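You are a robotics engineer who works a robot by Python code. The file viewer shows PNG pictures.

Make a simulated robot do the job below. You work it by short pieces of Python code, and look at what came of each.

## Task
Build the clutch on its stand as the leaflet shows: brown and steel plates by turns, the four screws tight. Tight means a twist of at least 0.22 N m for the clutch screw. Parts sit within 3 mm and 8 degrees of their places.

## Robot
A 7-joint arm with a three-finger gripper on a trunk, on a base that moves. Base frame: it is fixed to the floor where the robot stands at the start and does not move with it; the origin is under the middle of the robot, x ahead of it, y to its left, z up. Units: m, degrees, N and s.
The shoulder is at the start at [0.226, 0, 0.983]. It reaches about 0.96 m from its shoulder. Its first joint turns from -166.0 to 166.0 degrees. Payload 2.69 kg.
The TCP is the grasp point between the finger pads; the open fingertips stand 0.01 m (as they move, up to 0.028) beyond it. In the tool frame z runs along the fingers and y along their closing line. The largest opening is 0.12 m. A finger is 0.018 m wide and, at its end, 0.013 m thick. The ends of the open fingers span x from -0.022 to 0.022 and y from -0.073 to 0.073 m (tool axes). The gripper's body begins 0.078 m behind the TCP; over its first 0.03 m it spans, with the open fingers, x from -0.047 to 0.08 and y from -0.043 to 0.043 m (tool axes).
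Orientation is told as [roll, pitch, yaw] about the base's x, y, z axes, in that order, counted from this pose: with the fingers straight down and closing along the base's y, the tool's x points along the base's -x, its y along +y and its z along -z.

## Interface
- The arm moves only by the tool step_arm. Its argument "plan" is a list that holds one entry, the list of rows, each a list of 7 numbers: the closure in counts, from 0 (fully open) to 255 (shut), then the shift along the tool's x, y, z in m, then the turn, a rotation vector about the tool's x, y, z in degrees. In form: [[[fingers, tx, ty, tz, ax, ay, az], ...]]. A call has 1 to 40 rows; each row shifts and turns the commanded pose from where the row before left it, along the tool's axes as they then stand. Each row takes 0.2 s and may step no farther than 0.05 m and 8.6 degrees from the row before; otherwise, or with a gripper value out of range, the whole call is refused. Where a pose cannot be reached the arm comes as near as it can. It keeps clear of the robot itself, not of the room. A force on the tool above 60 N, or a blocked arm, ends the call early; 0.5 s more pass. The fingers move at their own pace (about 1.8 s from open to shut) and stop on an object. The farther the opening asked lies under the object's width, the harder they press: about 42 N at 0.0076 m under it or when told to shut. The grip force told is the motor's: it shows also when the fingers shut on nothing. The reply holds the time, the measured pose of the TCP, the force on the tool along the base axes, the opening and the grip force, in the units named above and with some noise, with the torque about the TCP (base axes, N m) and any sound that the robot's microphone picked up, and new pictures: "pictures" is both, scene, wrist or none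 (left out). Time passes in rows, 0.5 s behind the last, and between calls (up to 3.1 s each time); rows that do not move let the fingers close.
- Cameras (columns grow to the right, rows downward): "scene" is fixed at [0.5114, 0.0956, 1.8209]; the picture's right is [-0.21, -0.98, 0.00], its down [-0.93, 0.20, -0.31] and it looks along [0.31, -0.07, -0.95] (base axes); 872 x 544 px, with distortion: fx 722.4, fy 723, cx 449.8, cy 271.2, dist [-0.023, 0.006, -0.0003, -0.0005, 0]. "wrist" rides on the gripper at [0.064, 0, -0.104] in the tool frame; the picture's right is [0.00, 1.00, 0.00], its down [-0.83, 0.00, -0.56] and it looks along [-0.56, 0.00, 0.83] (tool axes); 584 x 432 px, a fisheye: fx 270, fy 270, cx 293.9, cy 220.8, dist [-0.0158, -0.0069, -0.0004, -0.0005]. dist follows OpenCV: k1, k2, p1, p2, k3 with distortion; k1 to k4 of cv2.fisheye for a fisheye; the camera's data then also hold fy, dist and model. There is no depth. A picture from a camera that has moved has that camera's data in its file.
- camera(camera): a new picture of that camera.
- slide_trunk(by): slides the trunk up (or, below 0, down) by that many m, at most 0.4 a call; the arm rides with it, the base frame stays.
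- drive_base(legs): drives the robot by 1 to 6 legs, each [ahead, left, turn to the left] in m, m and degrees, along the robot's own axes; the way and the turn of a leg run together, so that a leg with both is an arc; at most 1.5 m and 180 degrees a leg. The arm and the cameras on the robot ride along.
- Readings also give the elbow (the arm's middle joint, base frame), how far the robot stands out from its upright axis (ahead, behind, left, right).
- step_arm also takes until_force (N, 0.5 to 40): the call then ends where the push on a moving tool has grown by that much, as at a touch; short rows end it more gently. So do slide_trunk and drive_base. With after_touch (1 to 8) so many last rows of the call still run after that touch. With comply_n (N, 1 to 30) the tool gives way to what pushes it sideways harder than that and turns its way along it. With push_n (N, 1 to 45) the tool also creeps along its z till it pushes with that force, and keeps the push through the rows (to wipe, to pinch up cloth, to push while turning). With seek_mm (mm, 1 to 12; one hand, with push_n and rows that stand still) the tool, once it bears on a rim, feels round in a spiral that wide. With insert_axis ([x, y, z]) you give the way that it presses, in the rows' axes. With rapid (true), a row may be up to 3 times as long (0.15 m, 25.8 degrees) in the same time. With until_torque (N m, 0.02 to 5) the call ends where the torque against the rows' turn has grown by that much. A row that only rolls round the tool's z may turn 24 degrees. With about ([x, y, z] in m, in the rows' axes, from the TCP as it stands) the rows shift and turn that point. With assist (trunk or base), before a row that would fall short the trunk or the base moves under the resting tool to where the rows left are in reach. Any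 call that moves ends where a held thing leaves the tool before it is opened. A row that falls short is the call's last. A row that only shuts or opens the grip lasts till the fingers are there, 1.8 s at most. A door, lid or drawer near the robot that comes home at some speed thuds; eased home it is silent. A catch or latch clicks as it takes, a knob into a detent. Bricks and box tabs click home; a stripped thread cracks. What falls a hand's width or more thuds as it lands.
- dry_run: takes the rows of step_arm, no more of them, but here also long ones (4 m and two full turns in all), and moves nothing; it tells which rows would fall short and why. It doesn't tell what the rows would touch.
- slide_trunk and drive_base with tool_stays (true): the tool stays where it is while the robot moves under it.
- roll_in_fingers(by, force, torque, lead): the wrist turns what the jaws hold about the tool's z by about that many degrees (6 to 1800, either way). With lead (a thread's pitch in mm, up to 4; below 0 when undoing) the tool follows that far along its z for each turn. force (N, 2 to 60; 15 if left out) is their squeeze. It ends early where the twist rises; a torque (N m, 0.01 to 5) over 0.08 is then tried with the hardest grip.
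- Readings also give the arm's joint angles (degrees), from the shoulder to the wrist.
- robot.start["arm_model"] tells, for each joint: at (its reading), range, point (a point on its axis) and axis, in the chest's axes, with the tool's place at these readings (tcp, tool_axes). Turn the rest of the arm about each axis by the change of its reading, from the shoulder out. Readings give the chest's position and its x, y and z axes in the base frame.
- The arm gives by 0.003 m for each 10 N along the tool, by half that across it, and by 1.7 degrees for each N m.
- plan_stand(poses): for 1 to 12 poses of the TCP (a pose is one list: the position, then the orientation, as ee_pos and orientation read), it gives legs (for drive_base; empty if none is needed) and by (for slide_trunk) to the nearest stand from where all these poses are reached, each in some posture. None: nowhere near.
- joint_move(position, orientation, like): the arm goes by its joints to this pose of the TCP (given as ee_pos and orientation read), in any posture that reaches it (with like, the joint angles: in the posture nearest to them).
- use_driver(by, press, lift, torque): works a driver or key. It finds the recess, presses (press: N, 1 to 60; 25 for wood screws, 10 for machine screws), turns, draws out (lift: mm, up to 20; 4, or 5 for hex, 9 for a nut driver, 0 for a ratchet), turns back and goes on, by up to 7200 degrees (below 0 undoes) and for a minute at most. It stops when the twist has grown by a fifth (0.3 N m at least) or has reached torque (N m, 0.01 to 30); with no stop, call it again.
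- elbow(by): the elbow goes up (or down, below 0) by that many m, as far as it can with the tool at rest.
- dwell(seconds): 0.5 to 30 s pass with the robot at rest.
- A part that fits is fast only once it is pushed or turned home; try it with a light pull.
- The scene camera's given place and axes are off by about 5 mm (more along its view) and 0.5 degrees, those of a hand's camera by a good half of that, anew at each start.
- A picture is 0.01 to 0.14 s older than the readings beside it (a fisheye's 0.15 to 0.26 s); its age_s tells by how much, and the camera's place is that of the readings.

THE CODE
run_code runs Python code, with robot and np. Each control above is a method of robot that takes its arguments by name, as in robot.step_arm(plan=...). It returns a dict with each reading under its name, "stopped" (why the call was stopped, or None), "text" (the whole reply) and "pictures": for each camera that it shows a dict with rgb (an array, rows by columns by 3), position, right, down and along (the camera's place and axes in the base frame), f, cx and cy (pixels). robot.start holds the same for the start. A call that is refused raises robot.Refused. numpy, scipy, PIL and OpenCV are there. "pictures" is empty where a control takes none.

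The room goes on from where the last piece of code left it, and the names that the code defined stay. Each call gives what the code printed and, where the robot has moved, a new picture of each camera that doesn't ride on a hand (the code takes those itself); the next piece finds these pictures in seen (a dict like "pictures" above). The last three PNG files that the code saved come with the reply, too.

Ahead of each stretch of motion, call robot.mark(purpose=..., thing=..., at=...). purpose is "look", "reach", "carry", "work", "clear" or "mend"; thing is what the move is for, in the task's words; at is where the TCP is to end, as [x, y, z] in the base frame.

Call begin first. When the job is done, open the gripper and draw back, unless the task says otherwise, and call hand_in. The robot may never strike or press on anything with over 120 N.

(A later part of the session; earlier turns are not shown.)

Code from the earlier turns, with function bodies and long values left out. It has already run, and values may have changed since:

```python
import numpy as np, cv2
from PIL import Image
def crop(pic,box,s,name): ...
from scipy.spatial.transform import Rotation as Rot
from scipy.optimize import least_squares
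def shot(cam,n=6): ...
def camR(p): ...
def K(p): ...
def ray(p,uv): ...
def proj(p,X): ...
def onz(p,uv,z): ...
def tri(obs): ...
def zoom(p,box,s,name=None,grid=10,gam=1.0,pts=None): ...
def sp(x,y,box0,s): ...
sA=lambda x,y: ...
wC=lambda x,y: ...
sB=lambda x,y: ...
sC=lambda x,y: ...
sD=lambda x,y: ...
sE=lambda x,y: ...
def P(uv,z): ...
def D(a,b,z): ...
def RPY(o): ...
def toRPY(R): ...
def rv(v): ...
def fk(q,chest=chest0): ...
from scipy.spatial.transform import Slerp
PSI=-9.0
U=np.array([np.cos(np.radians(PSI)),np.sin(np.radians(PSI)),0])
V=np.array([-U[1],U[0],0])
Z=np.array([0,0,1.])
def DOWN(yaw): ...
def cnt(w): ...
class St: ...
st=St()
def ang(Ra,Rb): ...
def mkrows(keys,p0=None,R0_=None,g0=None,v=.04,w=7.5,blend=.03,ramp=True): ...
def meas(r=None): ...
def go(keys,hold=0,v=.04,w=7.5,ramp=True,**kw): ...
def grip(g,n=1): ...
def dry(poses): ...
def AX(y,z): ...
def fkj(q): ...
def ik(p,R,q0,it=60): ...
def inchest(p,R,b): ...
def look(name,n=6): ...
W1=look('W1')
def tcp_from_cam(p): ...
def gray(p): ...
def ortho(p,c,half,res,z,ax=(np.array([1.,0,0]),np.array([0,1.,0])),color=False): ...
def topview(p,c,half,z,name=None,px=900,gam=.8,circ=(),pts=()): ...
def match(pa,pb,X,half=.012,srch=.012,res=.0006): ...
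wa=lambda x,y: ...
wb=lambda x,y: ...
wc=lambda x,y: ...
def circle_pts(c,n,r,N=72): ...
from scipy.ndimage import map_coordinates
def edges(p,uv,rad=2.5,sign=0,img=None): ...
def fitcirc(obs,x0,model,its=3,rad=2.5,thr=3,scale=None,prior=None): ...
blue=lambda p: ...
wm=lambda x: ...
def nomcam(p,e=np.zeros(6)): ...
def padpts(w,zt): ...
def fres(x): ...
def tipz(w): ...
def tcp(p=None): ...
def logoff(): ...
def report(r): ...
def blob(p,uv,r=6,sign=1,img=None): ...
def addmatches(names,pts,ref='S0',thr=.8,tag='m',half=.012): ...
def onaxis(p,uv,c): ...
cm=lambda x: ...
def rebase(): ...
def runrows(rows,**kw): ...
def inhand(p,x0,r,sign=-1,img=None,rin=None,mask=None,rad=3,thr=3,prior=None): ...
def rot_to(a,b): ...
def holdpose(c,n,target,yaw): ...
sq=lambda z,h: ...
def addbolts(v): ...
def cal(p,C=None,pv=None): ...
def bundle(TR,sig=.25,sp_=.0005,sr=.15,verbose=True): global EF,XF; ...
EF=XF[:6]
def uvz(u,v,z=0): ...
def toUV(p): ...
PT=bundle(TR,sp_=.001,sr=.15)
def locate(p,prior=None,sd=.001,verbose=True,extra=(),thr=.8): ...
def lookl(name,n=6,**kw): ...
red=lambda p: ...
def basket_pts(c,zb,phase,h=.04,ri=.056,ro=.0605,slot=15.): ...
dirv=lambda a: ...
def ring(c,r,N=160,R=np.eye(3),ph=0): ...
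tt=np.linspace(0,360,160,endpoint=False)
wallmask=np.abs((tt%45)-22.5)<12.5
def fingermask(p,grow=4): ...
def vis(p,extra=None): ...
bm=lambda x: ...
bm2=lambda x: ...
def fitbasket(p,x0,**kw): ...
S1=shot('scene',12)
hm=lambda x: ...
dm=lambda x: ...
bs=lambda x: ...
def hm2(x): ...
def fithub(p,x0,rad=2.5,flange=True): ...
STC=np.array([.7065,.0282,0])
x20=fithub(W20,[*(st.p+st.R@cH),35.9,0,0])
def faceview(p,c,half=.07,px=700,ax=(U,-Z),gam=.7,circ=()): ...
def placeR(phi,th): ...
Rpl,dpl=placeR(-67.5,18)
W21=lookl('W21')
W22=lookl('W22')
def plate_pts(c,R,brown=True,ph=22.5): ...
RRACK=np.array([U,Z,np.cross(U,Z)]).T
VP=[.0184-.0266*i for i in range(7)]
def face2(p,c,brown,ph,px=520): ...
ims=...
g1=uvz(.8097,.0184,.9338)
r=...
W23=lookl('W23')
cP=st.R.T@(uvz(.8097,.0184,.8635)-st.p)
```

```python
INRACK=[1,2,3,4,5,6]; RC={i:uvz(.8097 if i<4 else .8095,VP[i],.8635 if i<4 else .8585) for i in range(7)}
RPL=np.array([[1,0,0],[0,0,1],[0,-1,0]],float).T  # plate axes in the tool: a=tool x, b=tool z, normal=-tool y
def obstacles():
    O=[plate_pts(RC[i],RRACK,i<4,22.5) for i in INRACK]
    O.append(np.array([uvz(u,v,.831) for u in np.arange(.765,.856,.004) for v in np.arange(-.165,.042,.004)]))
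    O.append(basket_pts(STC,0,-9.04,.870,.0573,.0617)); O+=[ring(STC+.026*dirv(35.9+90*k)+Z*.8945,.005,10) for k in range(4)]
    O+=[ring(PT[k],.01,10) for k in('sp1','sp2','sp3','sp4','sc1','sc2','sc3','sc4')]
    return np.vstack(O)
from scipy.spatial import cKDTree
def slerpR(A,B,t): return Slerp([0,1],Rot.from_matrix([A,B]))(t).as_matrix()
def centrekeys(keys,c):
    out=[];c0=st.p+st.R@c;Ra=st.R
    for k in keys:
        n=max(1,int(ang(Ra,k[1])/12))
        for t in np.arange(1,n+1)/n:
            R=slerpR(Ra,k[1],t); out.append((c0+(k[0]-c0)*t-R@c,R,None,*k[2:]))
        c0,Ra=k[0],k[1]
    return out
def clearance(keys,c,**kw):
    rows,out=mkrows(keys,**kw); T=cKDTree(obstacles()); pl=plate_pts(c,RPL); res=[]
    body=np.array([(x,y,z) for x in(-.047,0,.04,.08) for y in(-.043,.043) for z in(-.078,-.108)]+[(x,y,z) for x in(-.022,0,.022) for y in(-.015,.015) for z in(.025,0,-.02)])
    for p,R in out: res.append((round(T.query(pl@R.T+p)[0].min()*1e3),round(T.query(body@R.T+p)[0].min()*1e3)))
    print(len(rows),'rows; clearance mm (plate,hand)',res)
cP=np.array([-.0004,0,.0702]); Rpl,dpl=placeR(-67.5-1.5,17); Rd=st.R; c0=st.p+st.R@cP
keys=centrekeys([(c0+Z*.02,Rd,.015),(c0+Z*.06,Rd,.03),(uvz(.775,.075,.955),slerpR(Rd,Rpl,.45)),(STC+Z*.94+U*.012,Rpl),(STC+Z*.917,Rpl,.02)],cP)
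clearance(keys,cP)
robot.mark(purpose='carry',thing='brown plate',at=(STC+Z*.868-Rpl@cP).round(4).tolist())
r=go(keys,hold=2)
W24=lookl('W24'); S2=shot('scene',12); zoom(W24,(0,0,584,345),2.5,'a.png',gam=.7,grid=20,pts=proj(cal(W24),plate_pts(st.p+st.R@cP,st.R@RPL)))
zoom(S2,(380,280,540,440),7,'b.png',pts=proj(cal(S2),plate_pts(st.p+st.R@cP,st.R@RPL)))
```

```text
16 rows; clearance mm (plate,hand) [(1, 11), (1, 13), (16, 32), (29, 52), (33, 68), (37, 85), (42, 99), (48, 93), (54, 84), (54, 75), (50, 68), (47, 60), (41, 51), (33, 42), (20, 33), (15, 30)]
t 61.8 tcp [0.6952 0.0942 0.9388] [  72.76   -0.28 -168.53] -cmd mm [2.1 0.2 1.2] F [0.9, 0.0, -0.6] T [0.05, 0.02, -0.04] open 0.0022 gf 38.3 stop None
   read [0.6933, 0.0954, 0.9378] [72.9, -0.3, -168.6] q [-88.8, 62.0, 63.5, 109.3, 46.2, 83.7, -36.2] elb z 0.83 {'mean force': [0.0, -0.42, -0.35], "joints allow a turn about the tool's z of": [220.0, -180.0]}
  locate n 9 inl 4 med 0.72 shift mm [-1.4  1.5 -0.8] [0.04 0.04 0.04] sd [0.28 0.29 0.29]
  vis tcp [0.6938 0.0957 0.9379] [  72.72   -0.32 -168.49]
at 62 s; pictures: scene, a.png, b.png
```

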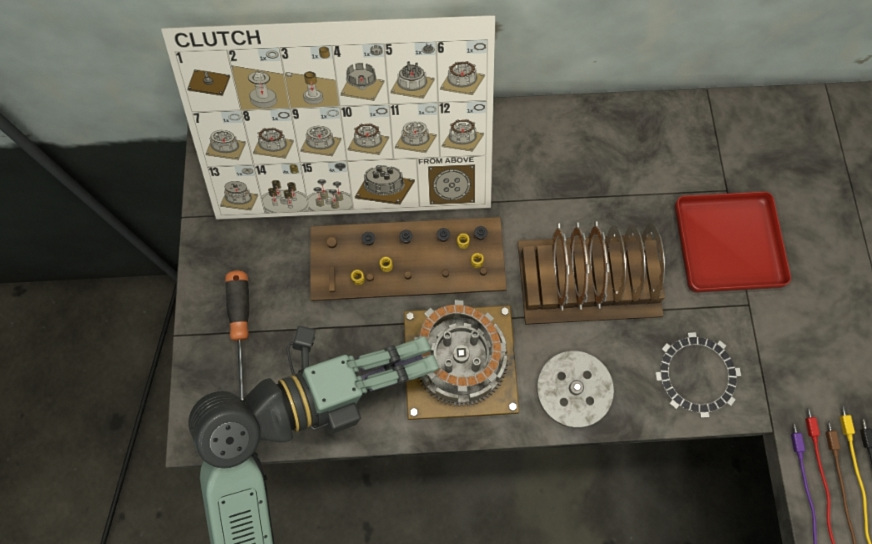

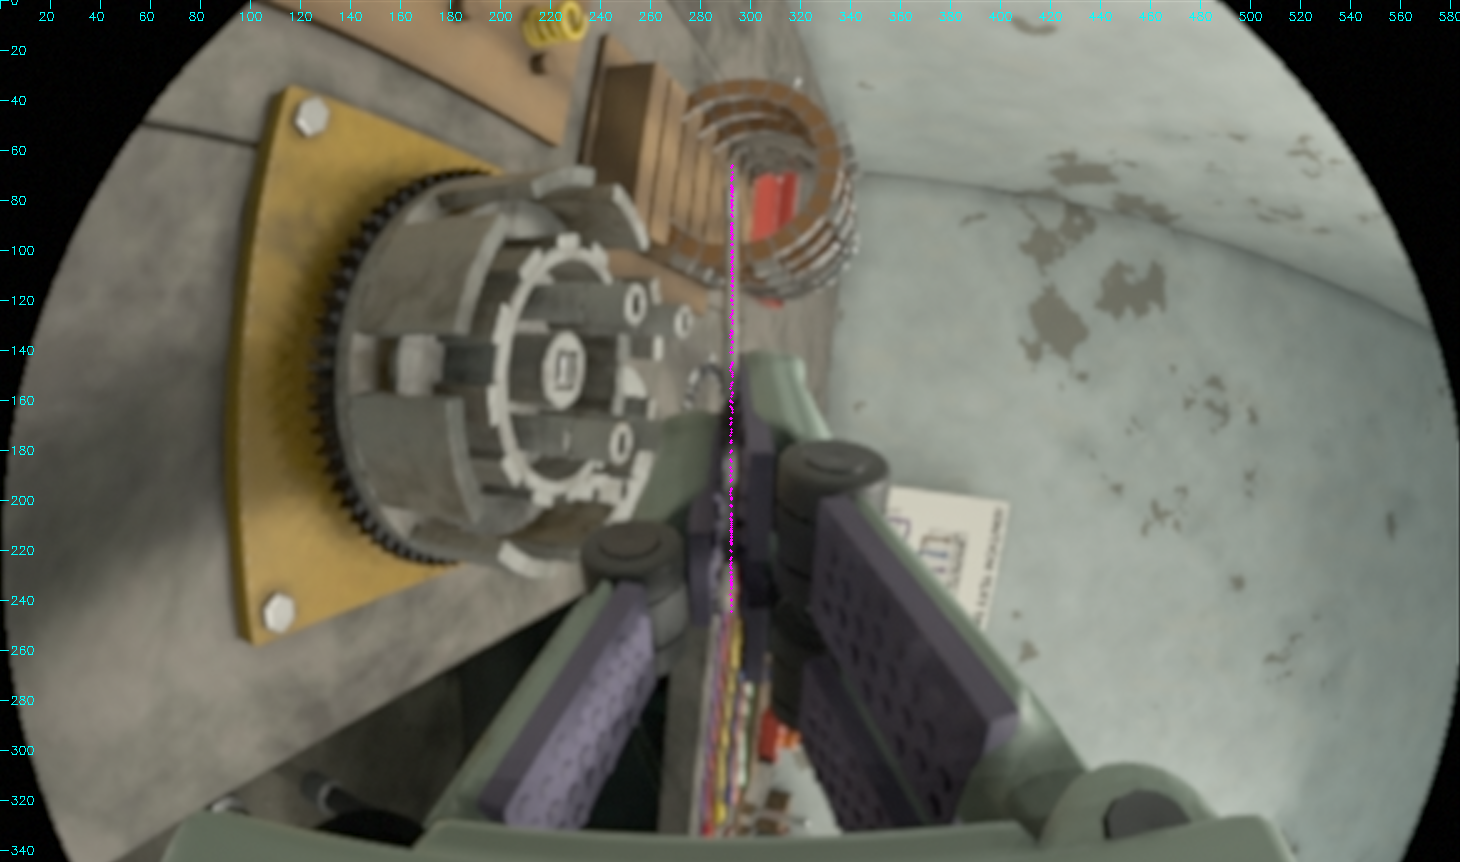

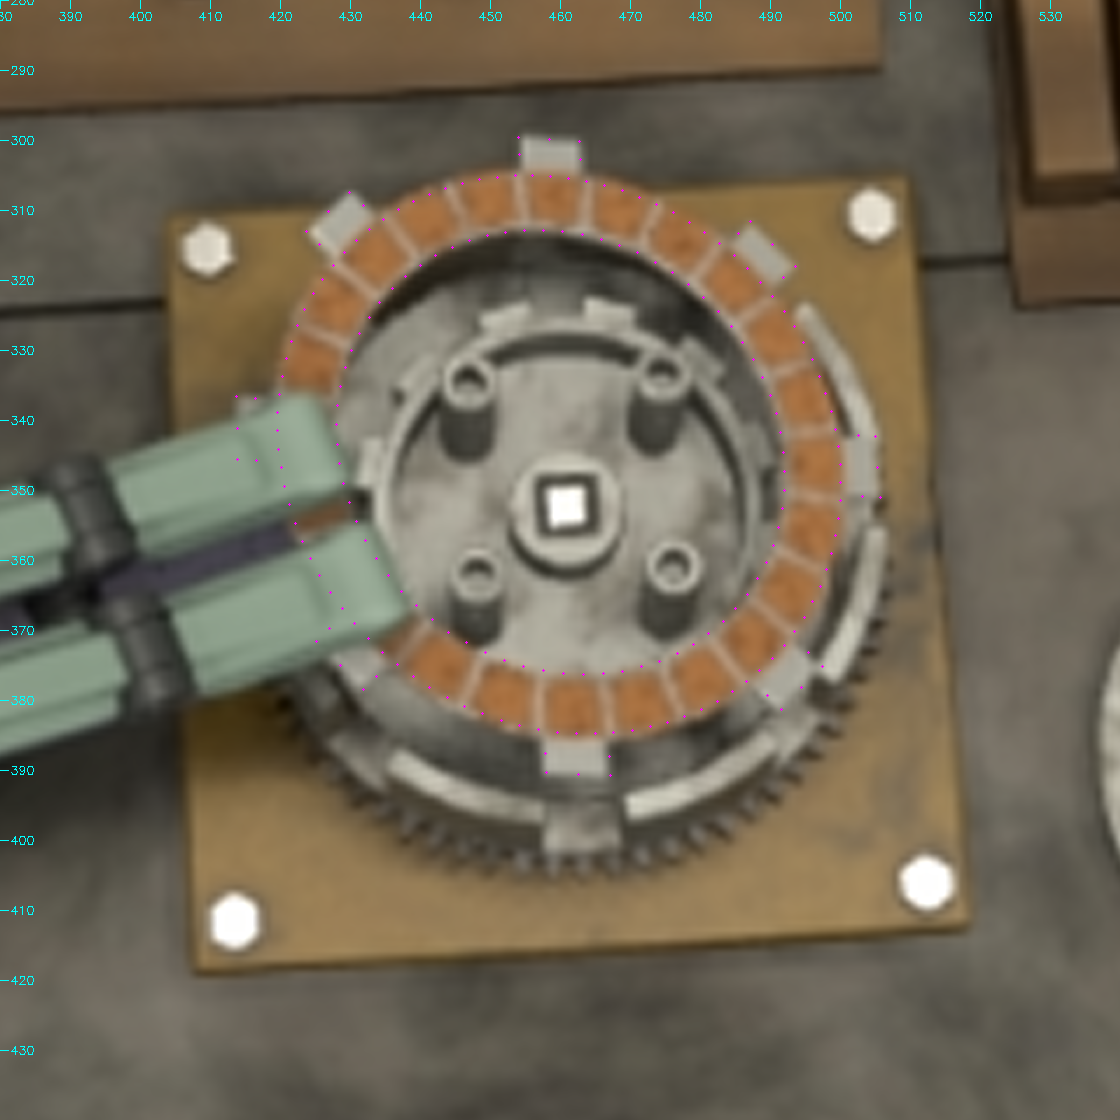

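```python
POSTS=[STC+.026*dirv(35.75+90*k)+Z*.8945 for k in range(4)]
def polar(p,c,R,rs,img,N=720):
    t=np.arange(N)*360/N; X=np.vstack([ring(c,r_,N,R) for r_ in rs]); uv=proj(cal(p),X)
    return t,map_coordinates(img,[uv[:,1],uv[:,0]],order=3,mode='nearest').reshape(len(rs),N).mean(0)
def sidelocate(p):
    """place a side view by the posts' tops, the drum, the rim and the stand's bolts"""
    lt={k:v for k,v in p.items() if k not in('rgb','f32')}; pf=fk(st.r['joint angles'],np.array([.196,0,.982]))[0]; p['pv']=np.zeros(6); p0=np.r_[.5*(pf+[.0003,-.0005,0]-tcp(p)[0]),0,0,0]; p['pv']=p0.copy()
    fm=fingermask(p,2); X=[];Q=[]
    for k in('bolt','boltFL','boltNR','boltNL'):
        d=PT[k]-p['position']; u=proj(cal(p),PT[k]-Z*.0005)[0]
        if k in('boltFL','boltNL') and 15<u[1]<320 and not fm[int(u[1]),int(u[0])]:
            b=blob(p,u,.0075/np.linalg.norm(d)*270+1,1,blue(p))
            if np.hypot(*(np.array(b)-u))<4.5: X.append(PT[k]-Z*.001);Q.append(b)
    for it in range(2):
        E=[]; c=cal(p)
        for Xr,sg,mk in[(ring(STC+Z*ZRIM,.0617,160,ph=BPH),-1,wallmask),(ring(STC+Z*ZRIM,.0573,160,ph=BPH),1,wallmask),(ring(STC+Z*.866,.0342,80),1,True)]+[(ring(q,.0051,16),-1,True) for q in POSTS]+[(ring(q,.003,12),1,True) for q in POSTS]:
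            uv=proj(c,Xr); e,n,w=edges(p,uv,2.5 if it==0 else 1.5,sg); q=np.clip(uv.round().astype(int),0,[583,431]); ok=(w>5)&mk&~fm[q[:,1],q[:,0]]; E.append((Xr[ok],e[ok],n[ok]))
        XE,eE,nE=[np.vstack([a[i] for a in E]) for i in range(3)]
        def f(x):
            cc=cal(lt,None,x); r=np.sum((proj(cc,XE)-eE)*nE,1)/.5; r=np.sign(r)*np.sqrt(np.log1p(r*r))*.5
            return np.r_[r,((proj(cc,X)-Q).ravel()/.7 if X else []),(x-p0)/np.r_[[.0008]*3,[.08]*3]]
        o=least_squares(f,p['pv'],x_scale=np.r_[[.001]*3,[.1]*3]); p['pv']=o.x
    st.p,st.R=tcp(p); print('  side',len(XE),len(X),(o.x[:3]*1e3).round(1),'tcp',st.p,toRPY(st.R).round(2),'fk',pf); return p
ZRIM=.870; BPH=-9.04
def planeoff(p,cP):
    """the plate's offset along the tool's y, as the wrist camera sees it edge on"""
    g=gray(p); return [round(float(x),1) for x in proj(nomcam(p,EF),[cP+[.055,0,0],cP])[:,0]]
def fitbrown(S,c,R):
    img=S['f32'][...,0]-S['f32'][...,2]; Rp=R@RPL; top=c+R[:,1]*.0013
    m=lambda x:[ring(top+Rp@[x[0],x[1],0],x[2],160,Rp),ring(top+Rp@[x[0],x[1],0],x[3],160,Rp)]
    free=np.abs(((tt-270+180)%360)-180)>40
    x=fitcirc([(S,0,1,img,lambda X,uv:free),(S,1,-1,img,lambda X,uv:free)],[0,0,.0435,.0538],m,rad=2,thr=5)
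    cc=top+Rp@[x[0],x[1],0]; t,v=polar(S,cc,Rp,np.arange(.046,.0515,.001),img); ok=np.abs(((t-270+180)%360)-180)>45
    ph=np.degrees(np.angle(np.sum((v[ok]-v[ok].mean())*np.exp(24j*np.radians(t[ok])))))/24; ph=(ph-22.5+7.5)%15-7.5+22.5
    return c+Rp@[x[0],x[1],0],ph
def slotphase(S,ok=None):
    t,v=polar(S,STC+Z*ZRIM,np.eye(3),[.0585,.0595,.0605],gray(S)); return t,v
sidelocate(W24)
cw,ph=fitbrown(S2,st.p+st.R@cP,st.R); print('centre',cw,'in hand',st.R.T@(cw-st.p),'tab phase',ph)
tabdir=st.R@RPL@dirv(ph+135); print('tab az',np.degrees(np.arctan2(tabdir[1],tabdir[0])))
A=zoom(W24,(100,50,320,260),5,gam=.7,pts=proj(cal(W24),np.vstack([basket_pts(STC,0,BPH,ZRIM,.0573,.0617),ring(STC+Z*.866,.0342,50),ring(STC+Z*.8466,.0537,60)]+[ring(q,.005,12) for q in POSTS])))
B=zoom(W24,(270,50,315,260),5,gam=.7,pts=proj(cal(W24),[st.p+st.R@cP+st.R@[.055,s,0] for s in(-.0015,.0015)])); Image.fromarray(np.hstack([A,B])).save('a.png')
topview(cal(S2),STC,.075,ZRIM,'b.png',px=900,pts=basket_pts(STC,0,BPH,ZRIM,.0573,.0617),gam=1)
```

```text
side 240 2 [-0.9  2.6 -0.5] tcp [0.6943 0.0968 0.9384] [  72.8    -0.3  -168.54] fk [0.6935 0.0954 0.9364]
fit [-0.0009  0.0005  0.044   0.0545] med px 0.1 n [125, 122]
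centre [0.7063 0.0303 0.9175] in hand [-0.0013 -0.      0.0707] tab phase 22.85538936582766
tab az -147.3037273268236
at 62 s; pictures: a.png, b.png
```

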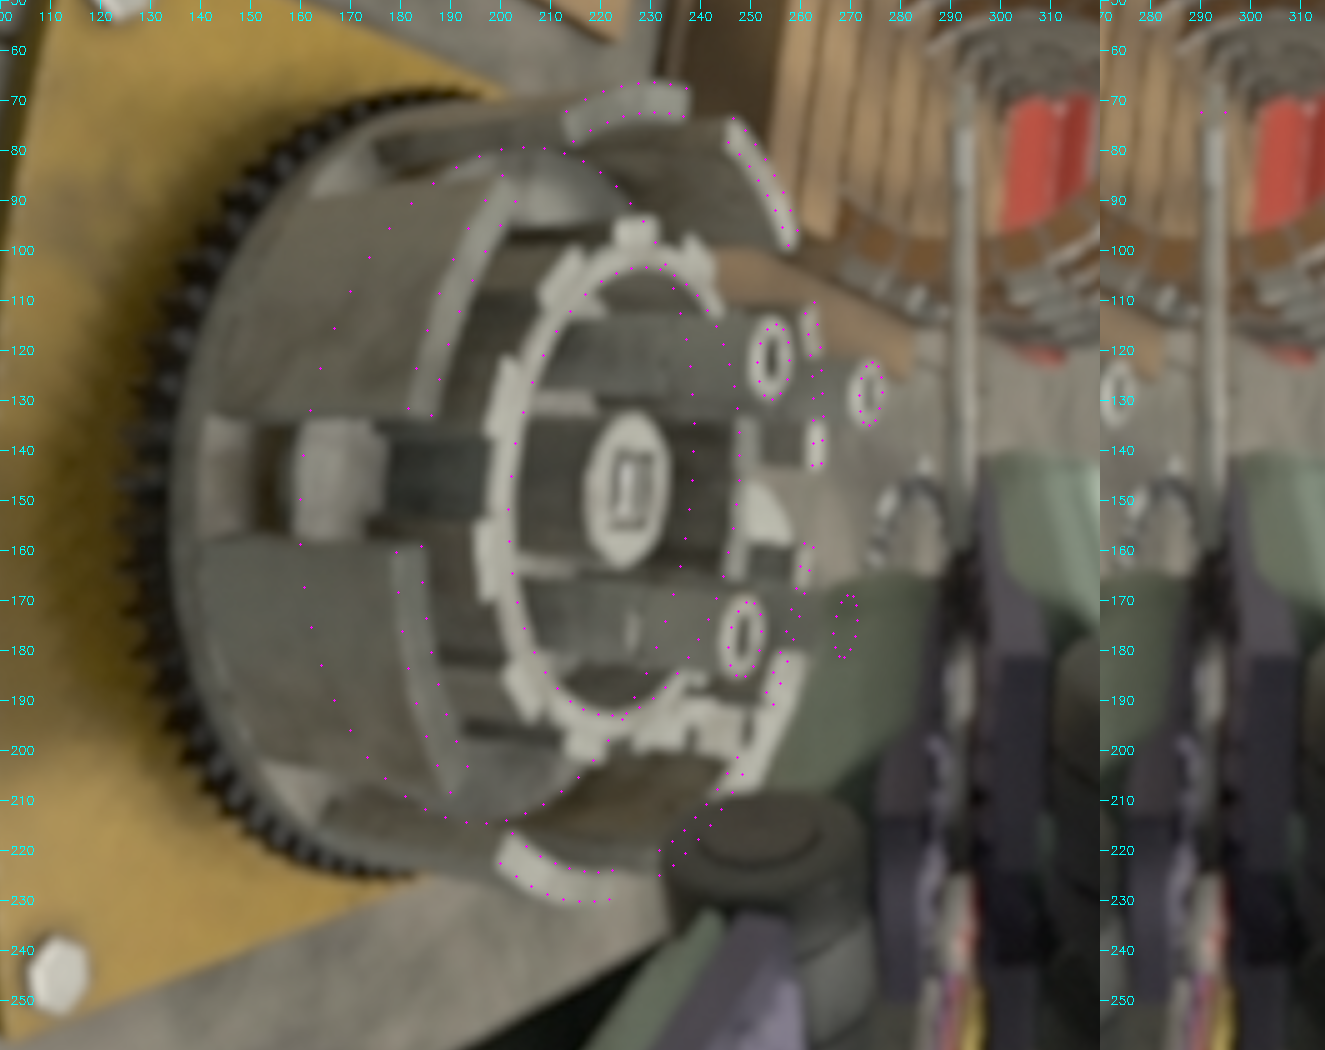

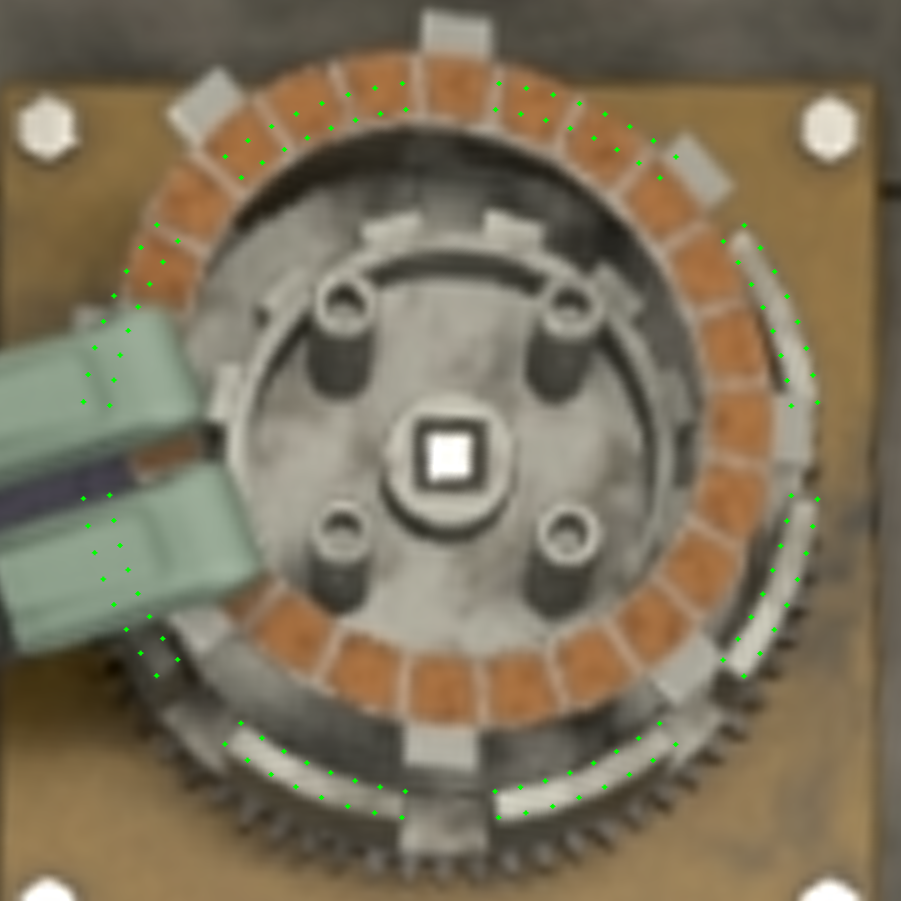

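```python
cP=st.R.T@(cw-st.p)
def target(phi_base,th,zc,delta):
    R,d=placeR(phi_base-(PSI-.1),th); return STC+d*delta+Z*zc-R@cP,R,d
pt,Rt,dpl=target(BPH-67.5+(ph-22.5),17.2,.8715,.0013); print(pt,toRPY(Rt))
r=go([(pt+Z*.026,Rt,None,.012),(pt,Rt,None,.005)],ramp=False,until_force=3)
W25=sidelocate(look('W25')); S2=shot('scene',12)
cw,ph2=fitbrown(S2,st.p+st.R@cP,st.R); print('centre',cw,'rel',np.array([(cw-STC)@dpl,(cw-STC)@np.cross(Z,dpl)])*1e3,'in hand',st.R.T@(cw-st.p),'tab phase',ph2)
zoom(W25,(170,40,350,260),5,'a.png',gam=.7,pts=proj(cal(W25),np.vstack([basket_pts(STC,0,BPH,ZRIM,.0573,.0617)]+[ring(q,.005,12) for q in POSTS])))
topview(cal(S2),STC,.075,ZRIM,'b.png',px=900,gam=1)
```

```text
[0.6919 0.0929 0.8924] [  72.8       0.     -166.1846]
t 64.1 tcp [0.6927 0.0901 0.8929] [  73.02    0.1  -166.14] -cmd mm [ 0.8 -2.8  0.5] F [-0.3, 1.1, -0.8] T [-0.01, -0.01, -0.03] open 0.0022 gf 38.1 stop None
   read [0.6902, 0.0913, 0.8938] [73.0, 0.1, -166.2] q [-92.6, 56.7, 68.3, 111.8, 51.3, 82.4, -33.7] elb z 0.7967 {"joints allow a turn about the tool's z of": [220.0, -190.0]}
  side 95 2 [-0.4  1.4 -0.6] tcp [0.6923 0.0914 0.8923] [  73.07    0.1  -166.16] fk [0.6917 0.0914 0.8895]
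fit [-0.0001 -0.0012  0.0439  0.0544] med px 0.1 n [125, 125]
centre [0.7069 0.0265 0.8721] rel [ 1.7195 -0.0469] in hand [-0.0014 -0.      0.0695] tab phase 23.032967845622416
at 64 s; pictures: scene, a.png, b.png
```

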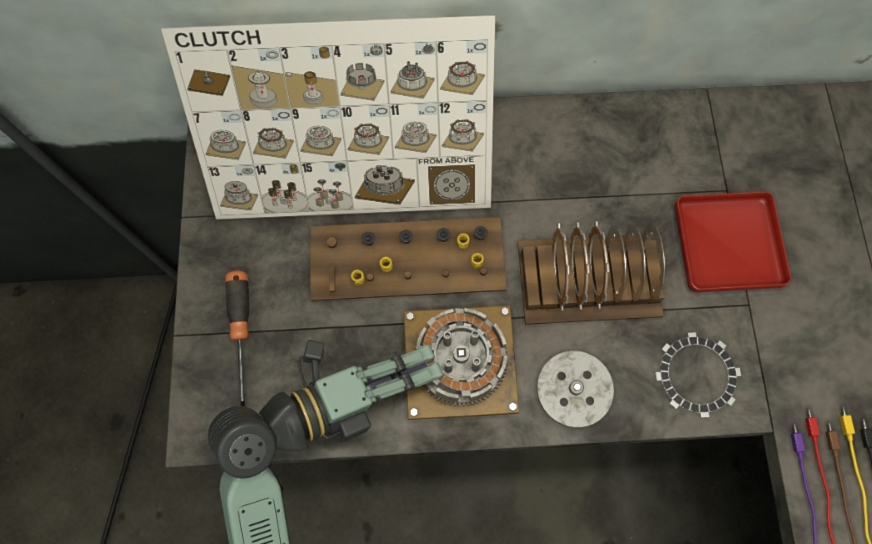

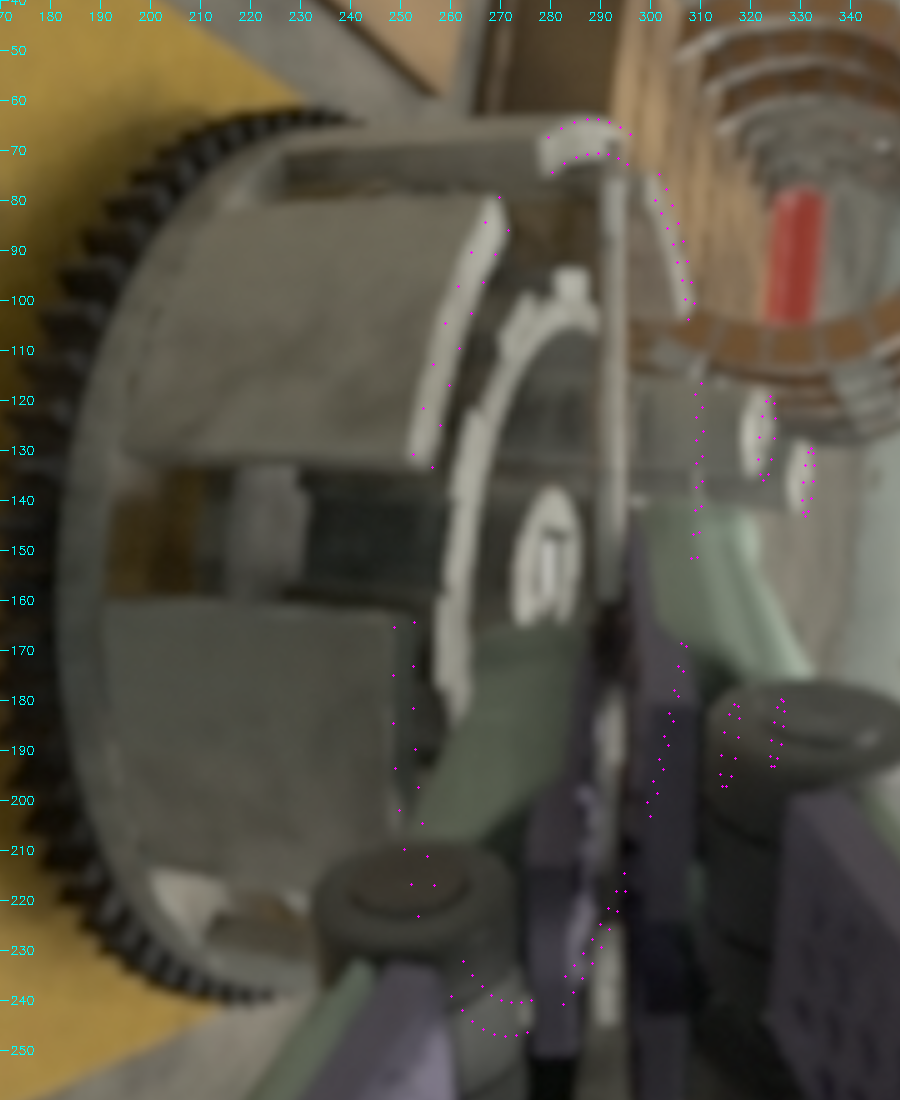

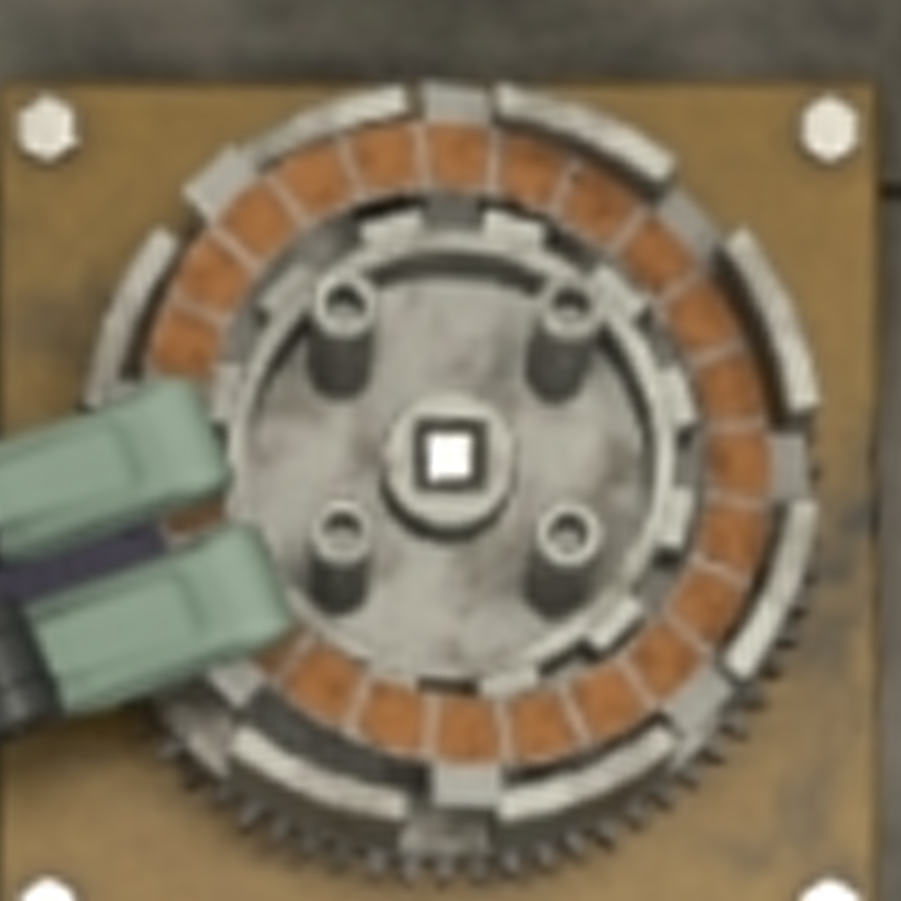

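```python
robot.mark(purpose='clear',thing='brown plate',at=(st.p-st.R[:,2]*.025).round(4).tolist())
r=grip(cnt(.0075))
Wa=look('Wa',3); A=zoom(Wa,(170,40,350,260),4,gam=.7)
r=go([(st.p-st.R[:,2]*.025,None,None,.01)],ramp=False)
Wb=look('Wb',3); B=zoom(Wb,(170,40,350,260),4,gam=.7); Image.fromarray(np.hstack([A,B])).save('a.png')
S2=shot('scene',10); topview(cal(S2),STC,.075,.8496,'b.png',px=900,gam=1,circ=[(STC,.044),(STC,.0545)]); print(r['text'])
```

```text
t 64.6 tcp [0.6927 0.0901 0.8928] [  72.96    0.1  -166.13] -cmd mm [ 0.4 -1.3  0.5] F [0.8, -0.1, -0.9] T [-0.01, -0.02, 0.02] open 0.008 gf 0.3 stop None
   read [0.6902, 0.0913, 0.8937] [73.0, 0.1, -166.2] q [-92.6, 56.7, 68.3, 111.8, 51.3, 82.4, -33.7] elb z 0.7969 {'mean force': [0.05, -0.12, -0.06], "joints allow a turn about the tool's z of": [220.0, -190.0]}
t 65.7 tcp [0.6855 0.1138 0.901 ] [  72.95    0.07 -166.12] -cmd mm [-1.  -0.8  1.4] F [-0.8, 0.1, 0.0] T [-0.02, 0.01, -0.01] open 0.008 gf 0.0 stop None
   read [0.6859, 0.1142, 0.8993] [72.9, 0.1, -166.2] q [-93.4, 57.8, 66.7, 109.5, 49.3, 85.2, -32.6] elb z 0.8043 {"joints allow a turn about the tool's z of": [220.0, -190.0]}
clock: 65.7
ee_pos: [0.6859, 0.1142, 0.8993]
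orientation: [72.9, 0.1, -166.2]
wrist_force: [-0.8, 0.1, 0.0]
wrist_torque: [-0.02, 0.01, -0.01]
opening: 0.008
gripper_force: 0.0
joint angles: [-93.4, 57.8, 66.7, 109.5, 49.3, 85.2, -32.6]
elbow: [0.3104, 0.3139, 0.8043]
joints allow a turn about the tool's z of: [220.0, -190.0]
trunk travel left (down, up): [-0.56, 0.053]
robot x, y, heading: [0.0691, -0.0004, -0.1]
stands out: [0.674, 0.306, 0.402, 0.306]
chest position: [0.1963, -0.0002, 0.9851]
chest axes: [[1.0, 0.0, 0.0], [0.0, 1.0, 0.0001], [0.0, -0.0001, 1.0]]
at 66 s; pictures: scene, a.png, b.png
```

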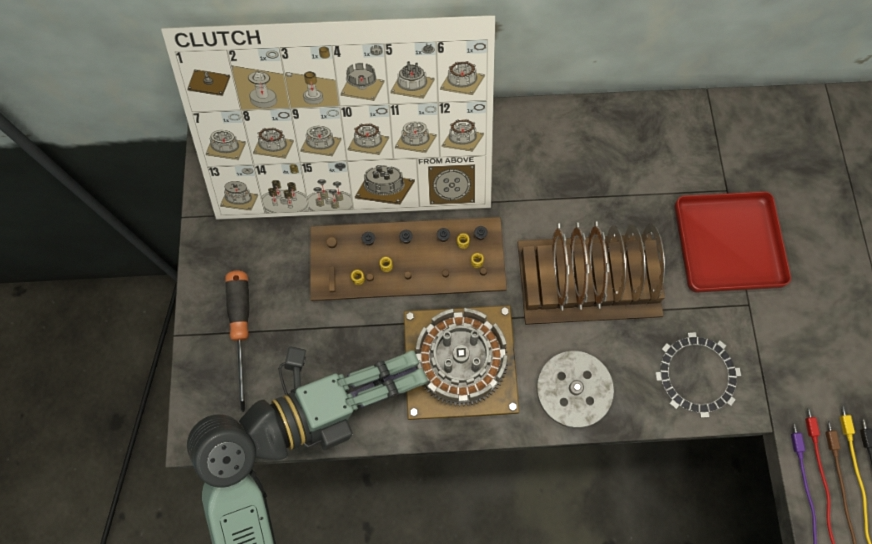

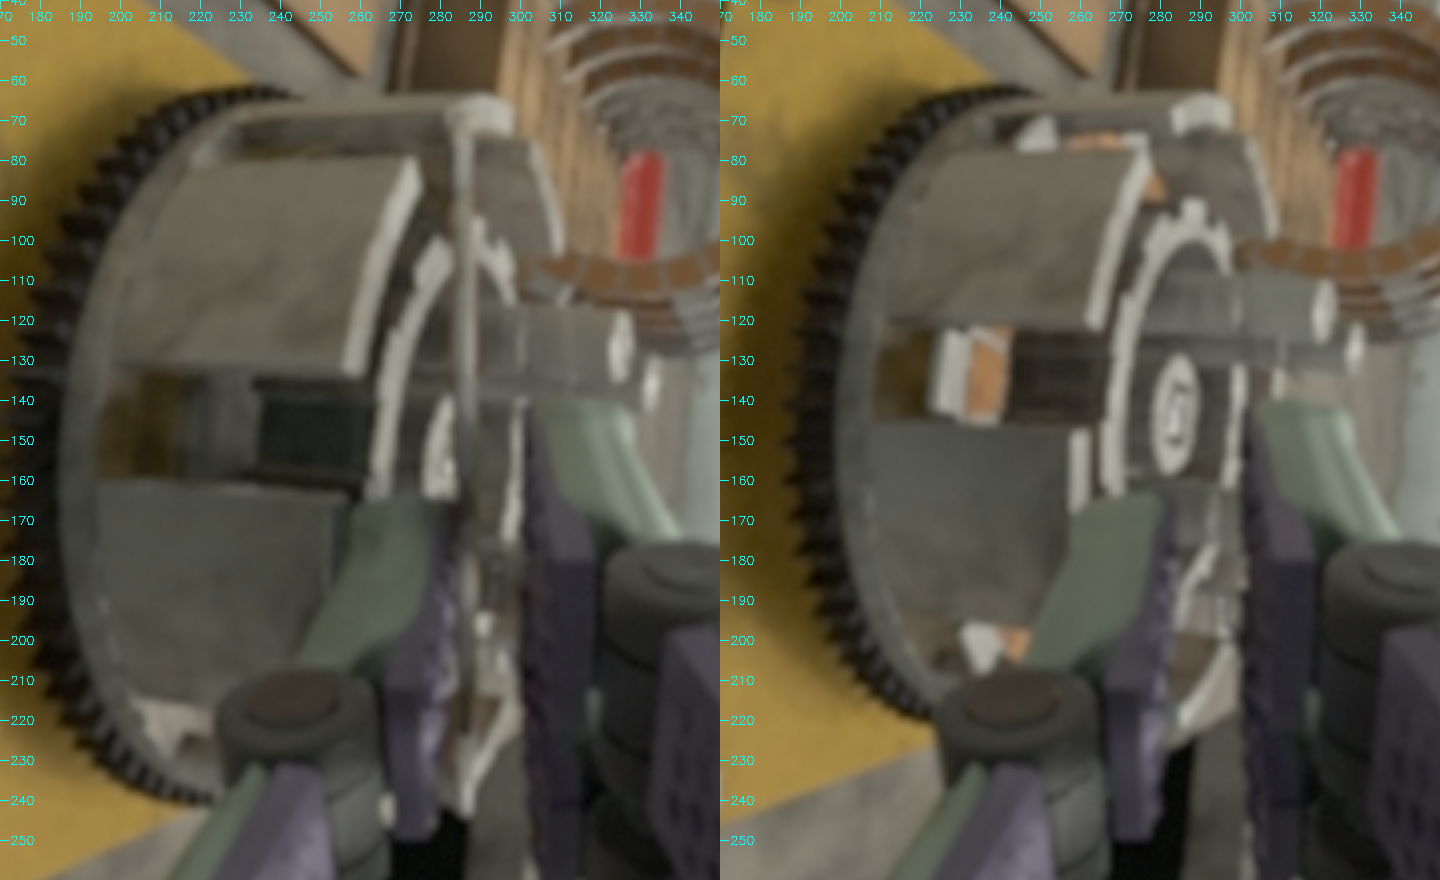

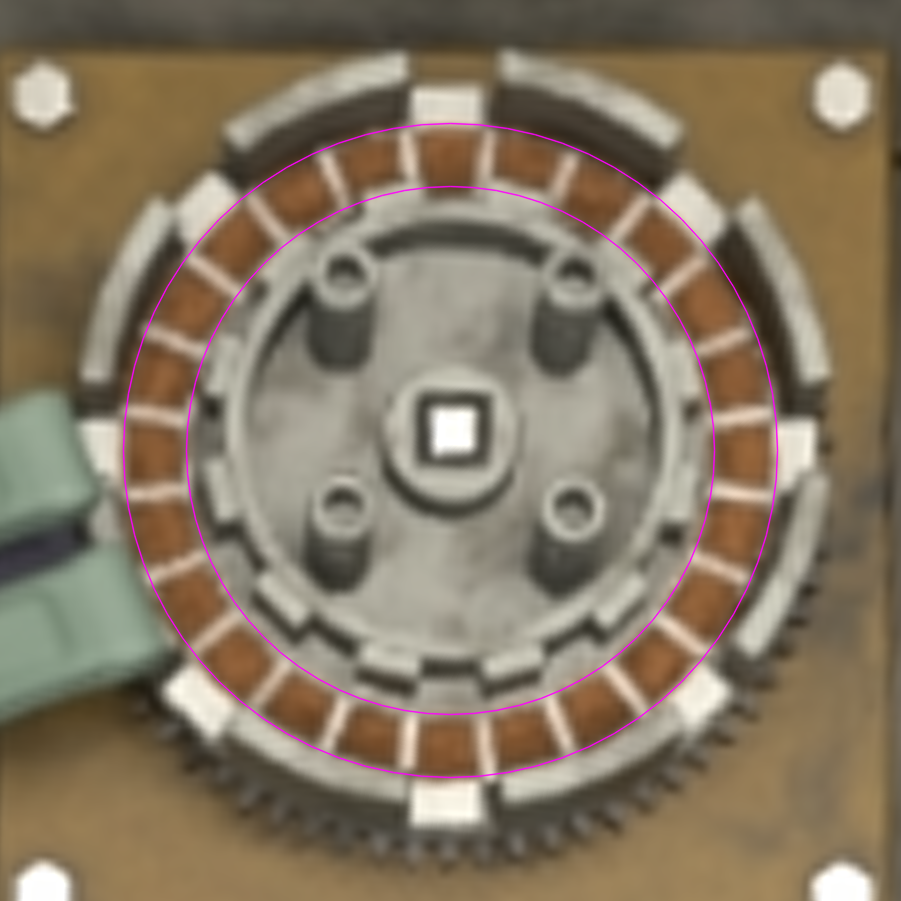

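```python
FKOFF=[]
def toRack(i,thing):
    rebase(); c=RC[i]; g=c+Z*.0698; Rd=DOWN(170.9)
    robot.mark(purpose='reach',thing=thing,at=g.round(4).tolist())
    keys=[(st.p+Z*.045+U*.01,slerpR(st.R,Rd,.2),None),(np.r_[(.35*st.p+.65*g)[:2],.975],slerpR(st.R,Rd,.8),cnt(.014)),(np.r_[g[:2],.968],Rd,None),(np.r_[g[:2],.957],Rd,None,.015)]
    r=go(keys,hold=2); w=lookl('Wr%d'%i)
    zoom(w,(180,20,460,300),4,'a.png',gam=.7,grid=20,pts=proj(cal(w),plate_pts(c,RRACK,i<4,22.5)[::3])); print('hand',toUV(st.p)); return w
W26=toRack(4,'steel plate')
```

```text
t 68.9 tcp [ 0.7854 -0.2129  0.9571] [  0.17   0.01 171.01] -cmd mm [-0.3  0.7  0.1] F [-0.2, -0.4, -0.6] T [0.04, 0.01, -0.02] open 0.0141 gf 0.1 stop None
   read [0.786, -0.2126, 0.958] [0.2, 0.0, 170.8] q [-23.4, 113.6, 83.4, 86.3, 66.6, 97.4, -56.7] elb z 1.1303 {'mean force': [0.29, -0.34, 0.0], "joints allow a turn about the tool's z of": [230.0, -120.0]}
  locate n 35 inl 26 med 0.25 shift mm [ 0.5 -1.4 -0.7] [-0.08  0.03 -0.12] sd [0.31 0.36 0.29]
  vis tcp [ 0.7859 -0.2143  0.9564] [  0.25   0.   170.89]
hand [ 0.8097 -0.0887  0.9564]
at 69 s; pictures: scene, a.png
```

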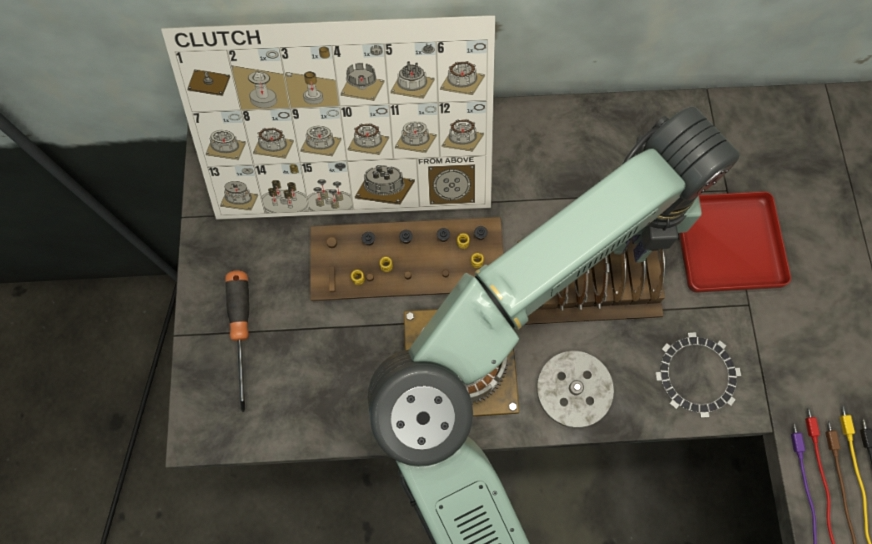

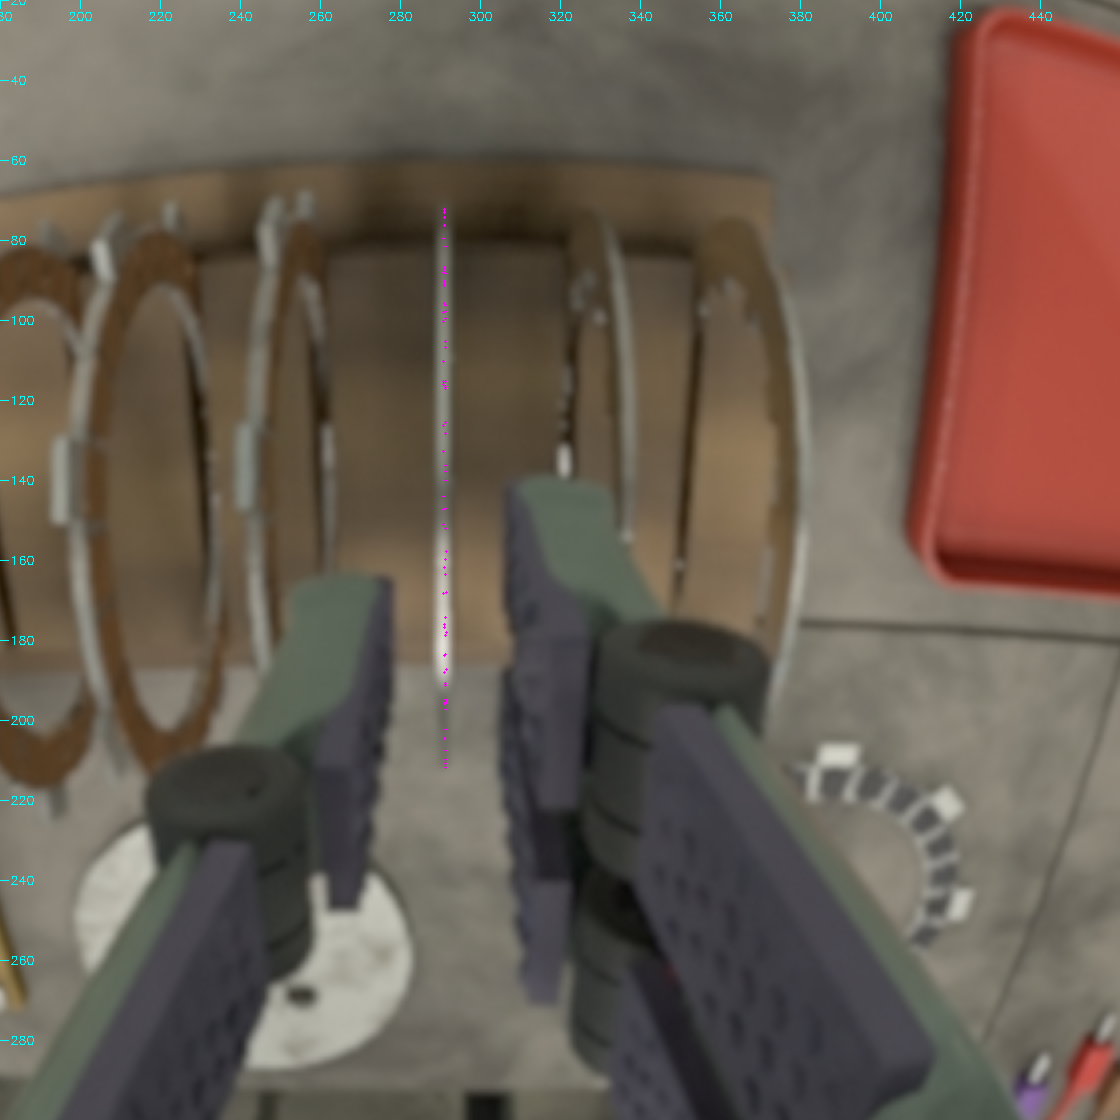

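```python
def pickplate(i):
    g=RC[i]+Z*.0700
    r=go([(g,DOWN(170.9),cnt(.013),.012)])
    if r['stopped']: return None
    r=grip(255); w=lookl('Wg%d'%i); c=st.R.T@(RC[i]-st.p); c[1]=0; print('in hand',c); INRACK.remove(i); return c
def carrykeys(i,c,Rpl):
    Rd=st.R; c0=st.p+st.R@c; left=[j for j in INRACK if j<i]
    if left: ks=[(c0+Z*.02,Rd,.015),(c0+Z*.10,Rd,.035),(c0+Z*.135+V*.025-U*.02,slerpR(Rd,Rpl,.25)),(uvz(.735,.075,.975),slerpR(Rd,Rpl,.8)),(STC+Z*.94,Rpl),(STC+Z*.917,Rpl,.02)]
    else: ks=[(c0+Z*.02,Rd,.015),(c0+Z*.06,Rd,.03),(uvz(.775,.5*(VP[i]+.13),.955),slerpR(Rd,Rpl,.45)),(STC+Z*.94+U*.012,Rpl),(STC+Z*.917,Rpl,.02)]
    keys=centrekeys(ks,c); clearance(keys,c); return keys
cP=pickplate(4)
Rpl,dpl=placeR(-79,16); keys=carrykeys(4,cP,Rpl)
```

```text
t 70.2 tcp [ 0.7873 -0.212   0.9271] [ -0.38   0.07 170.91] -cmd mm [ 1.6  1.6 -1.4] F [0.3, -0.1, -0.6] T [0.02, -0.01, -0.01] open 0.0126 gf 0.3 stop None
   read [0.7854, -0.2121, 0.9273] [-0.3, 0.0, 170.8] q [-23.8, 111.8, 85.3, 88.8, 68.4, 95.2, -57.5] elb z 1.119 {"joints allow a turn about the tool's z of": [230.0, -120.0]}
t 71.2 tcp [ 0.7873 -0.2123  0.927 ] [ -0.28   0.08 170.91] -cmd mm [ 1.5  1.3 -1.5] F [-0.4, -0.6, 0.4] T [-0.02, 0.01, 0.02] open 0.0014 gf 38.4 stop None
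   read [0.7854, -0.2123, 0.9273] [-0.3, 0.0, 170.8] q [-23.8, 111.8, 85.2, 88.8, 68.4, 95.1, -57.6] elb z 1.122 {'mean force': [0.23, -0.44, -0.12], "joints allow a turn about the tool's z of": [230.0, -120.0]}
  locate n 43 inl 31 med 0.27 shift mm [-0.9 -1.3  0.7] [-0.03  0.05 -0.06] sd [0.27 0.33 0.28]
  vis tcp [ 0.7864 -0.2135  0.9277] [ -0.24   0.03 170.85]
in hand [-0.0006  0.      0.0692]
17 rows; clearance mm (plate,hand) [(2, 11), (2, 12), (18, 32), (26, 64), (24, 85), (21, 98), (21, 104), (17, 102), (17, 99), (21, 106), (24, 111), (37, 95), (58, 81), (59, 62), (38, 46), (22, 34), (16, 29)]
at 71 s; pictures: scene
```

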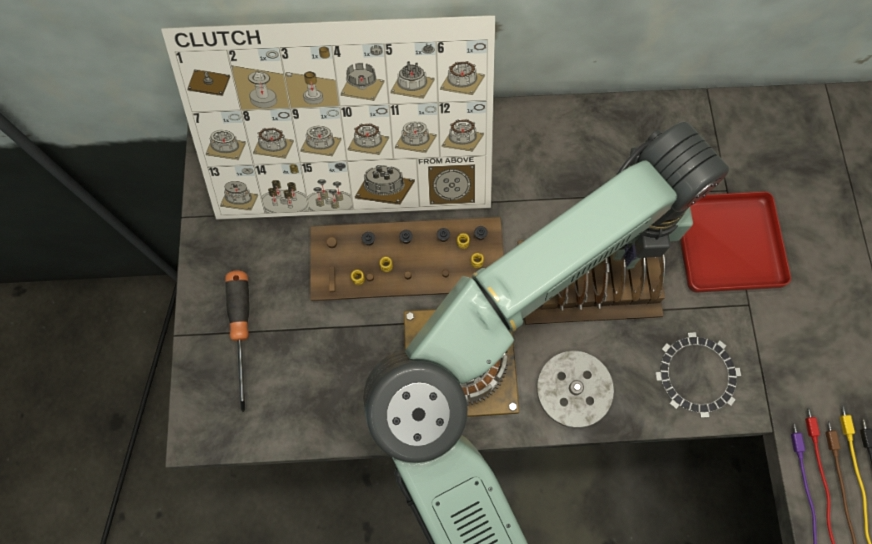

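```python
robot.mark(purpose='carry',thing='steel plate',at=(STC+Z*.871-Rpl@cP).round(4).tolist())
r=go(keys,hold=2)
W27=sidelocate(look('W27')); S2=shot('scene',16)
def plateview(S,c,R,ph,brown=False,name=None,px=1000,gam=1.,half=.065):
    Rp=R@RPL; res=2*half/px; im=ortho(cal(S),c,half,res,c[2],(Rp[:,0],Rp[:,1]),True); im=(np.clip(im/255,0,1)**gam*255).astype(np.uint8).copy(); n=im.shape[0]//2
    for q in plate_pts(np.zeros(3),np.eye(3),brown,ph): cv2.circle(im,(int(round(n+q[0]/res)),int(round(n+q[1]/res))),1,(255,0,255),-1)
    if name: Image.fromarray(im).save(name)
    return im
plateview(S2,st.p+st.R@cP,st.R,11,name='a.png')
zoom(W27,(100,40,350,260),5,'b.png',gam=.7,pts=proj(cal(W27),np.vstack([basket_pts(STC,0,BPH,ZRIM,.0573,.0617)]+[ring(q,.005,12) for q in POSTS]+[[st.p+st.R@(cP+[.054,0,0])]])))
```

```text
t 75.1 tcp [0.7046 0.0957 0.9356] [  73.87   -0.11 -178.  ] -cmd mm [-0.4  1.  -0.5] F [-0.6, 0.3, 0.1] T [0.03, 0.04, 0.02] open 0.0014 gf 38.4 stop None
   read [0.7035, 0.0969, 0.9367] [73.9, -0.1, -178.2] q [-80.4, 61.4, 59.6, 100.4, 44.1, 93.3, -32.0] elb z 0.8228 {'mean force': [0.29, -0.14, -0.18], "joints allow a turn about the tool's z of": [220.0, -190.0]}
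  side 216 2 [ 0.2  2.3 -0.2] tcp [0.7047 0.0981 0.9353] [  73.87   -0.11 -178.01] fk [0.7043 0.0969 0.935 ]
at 75 s; pictures: scene, a.png, b.png
```

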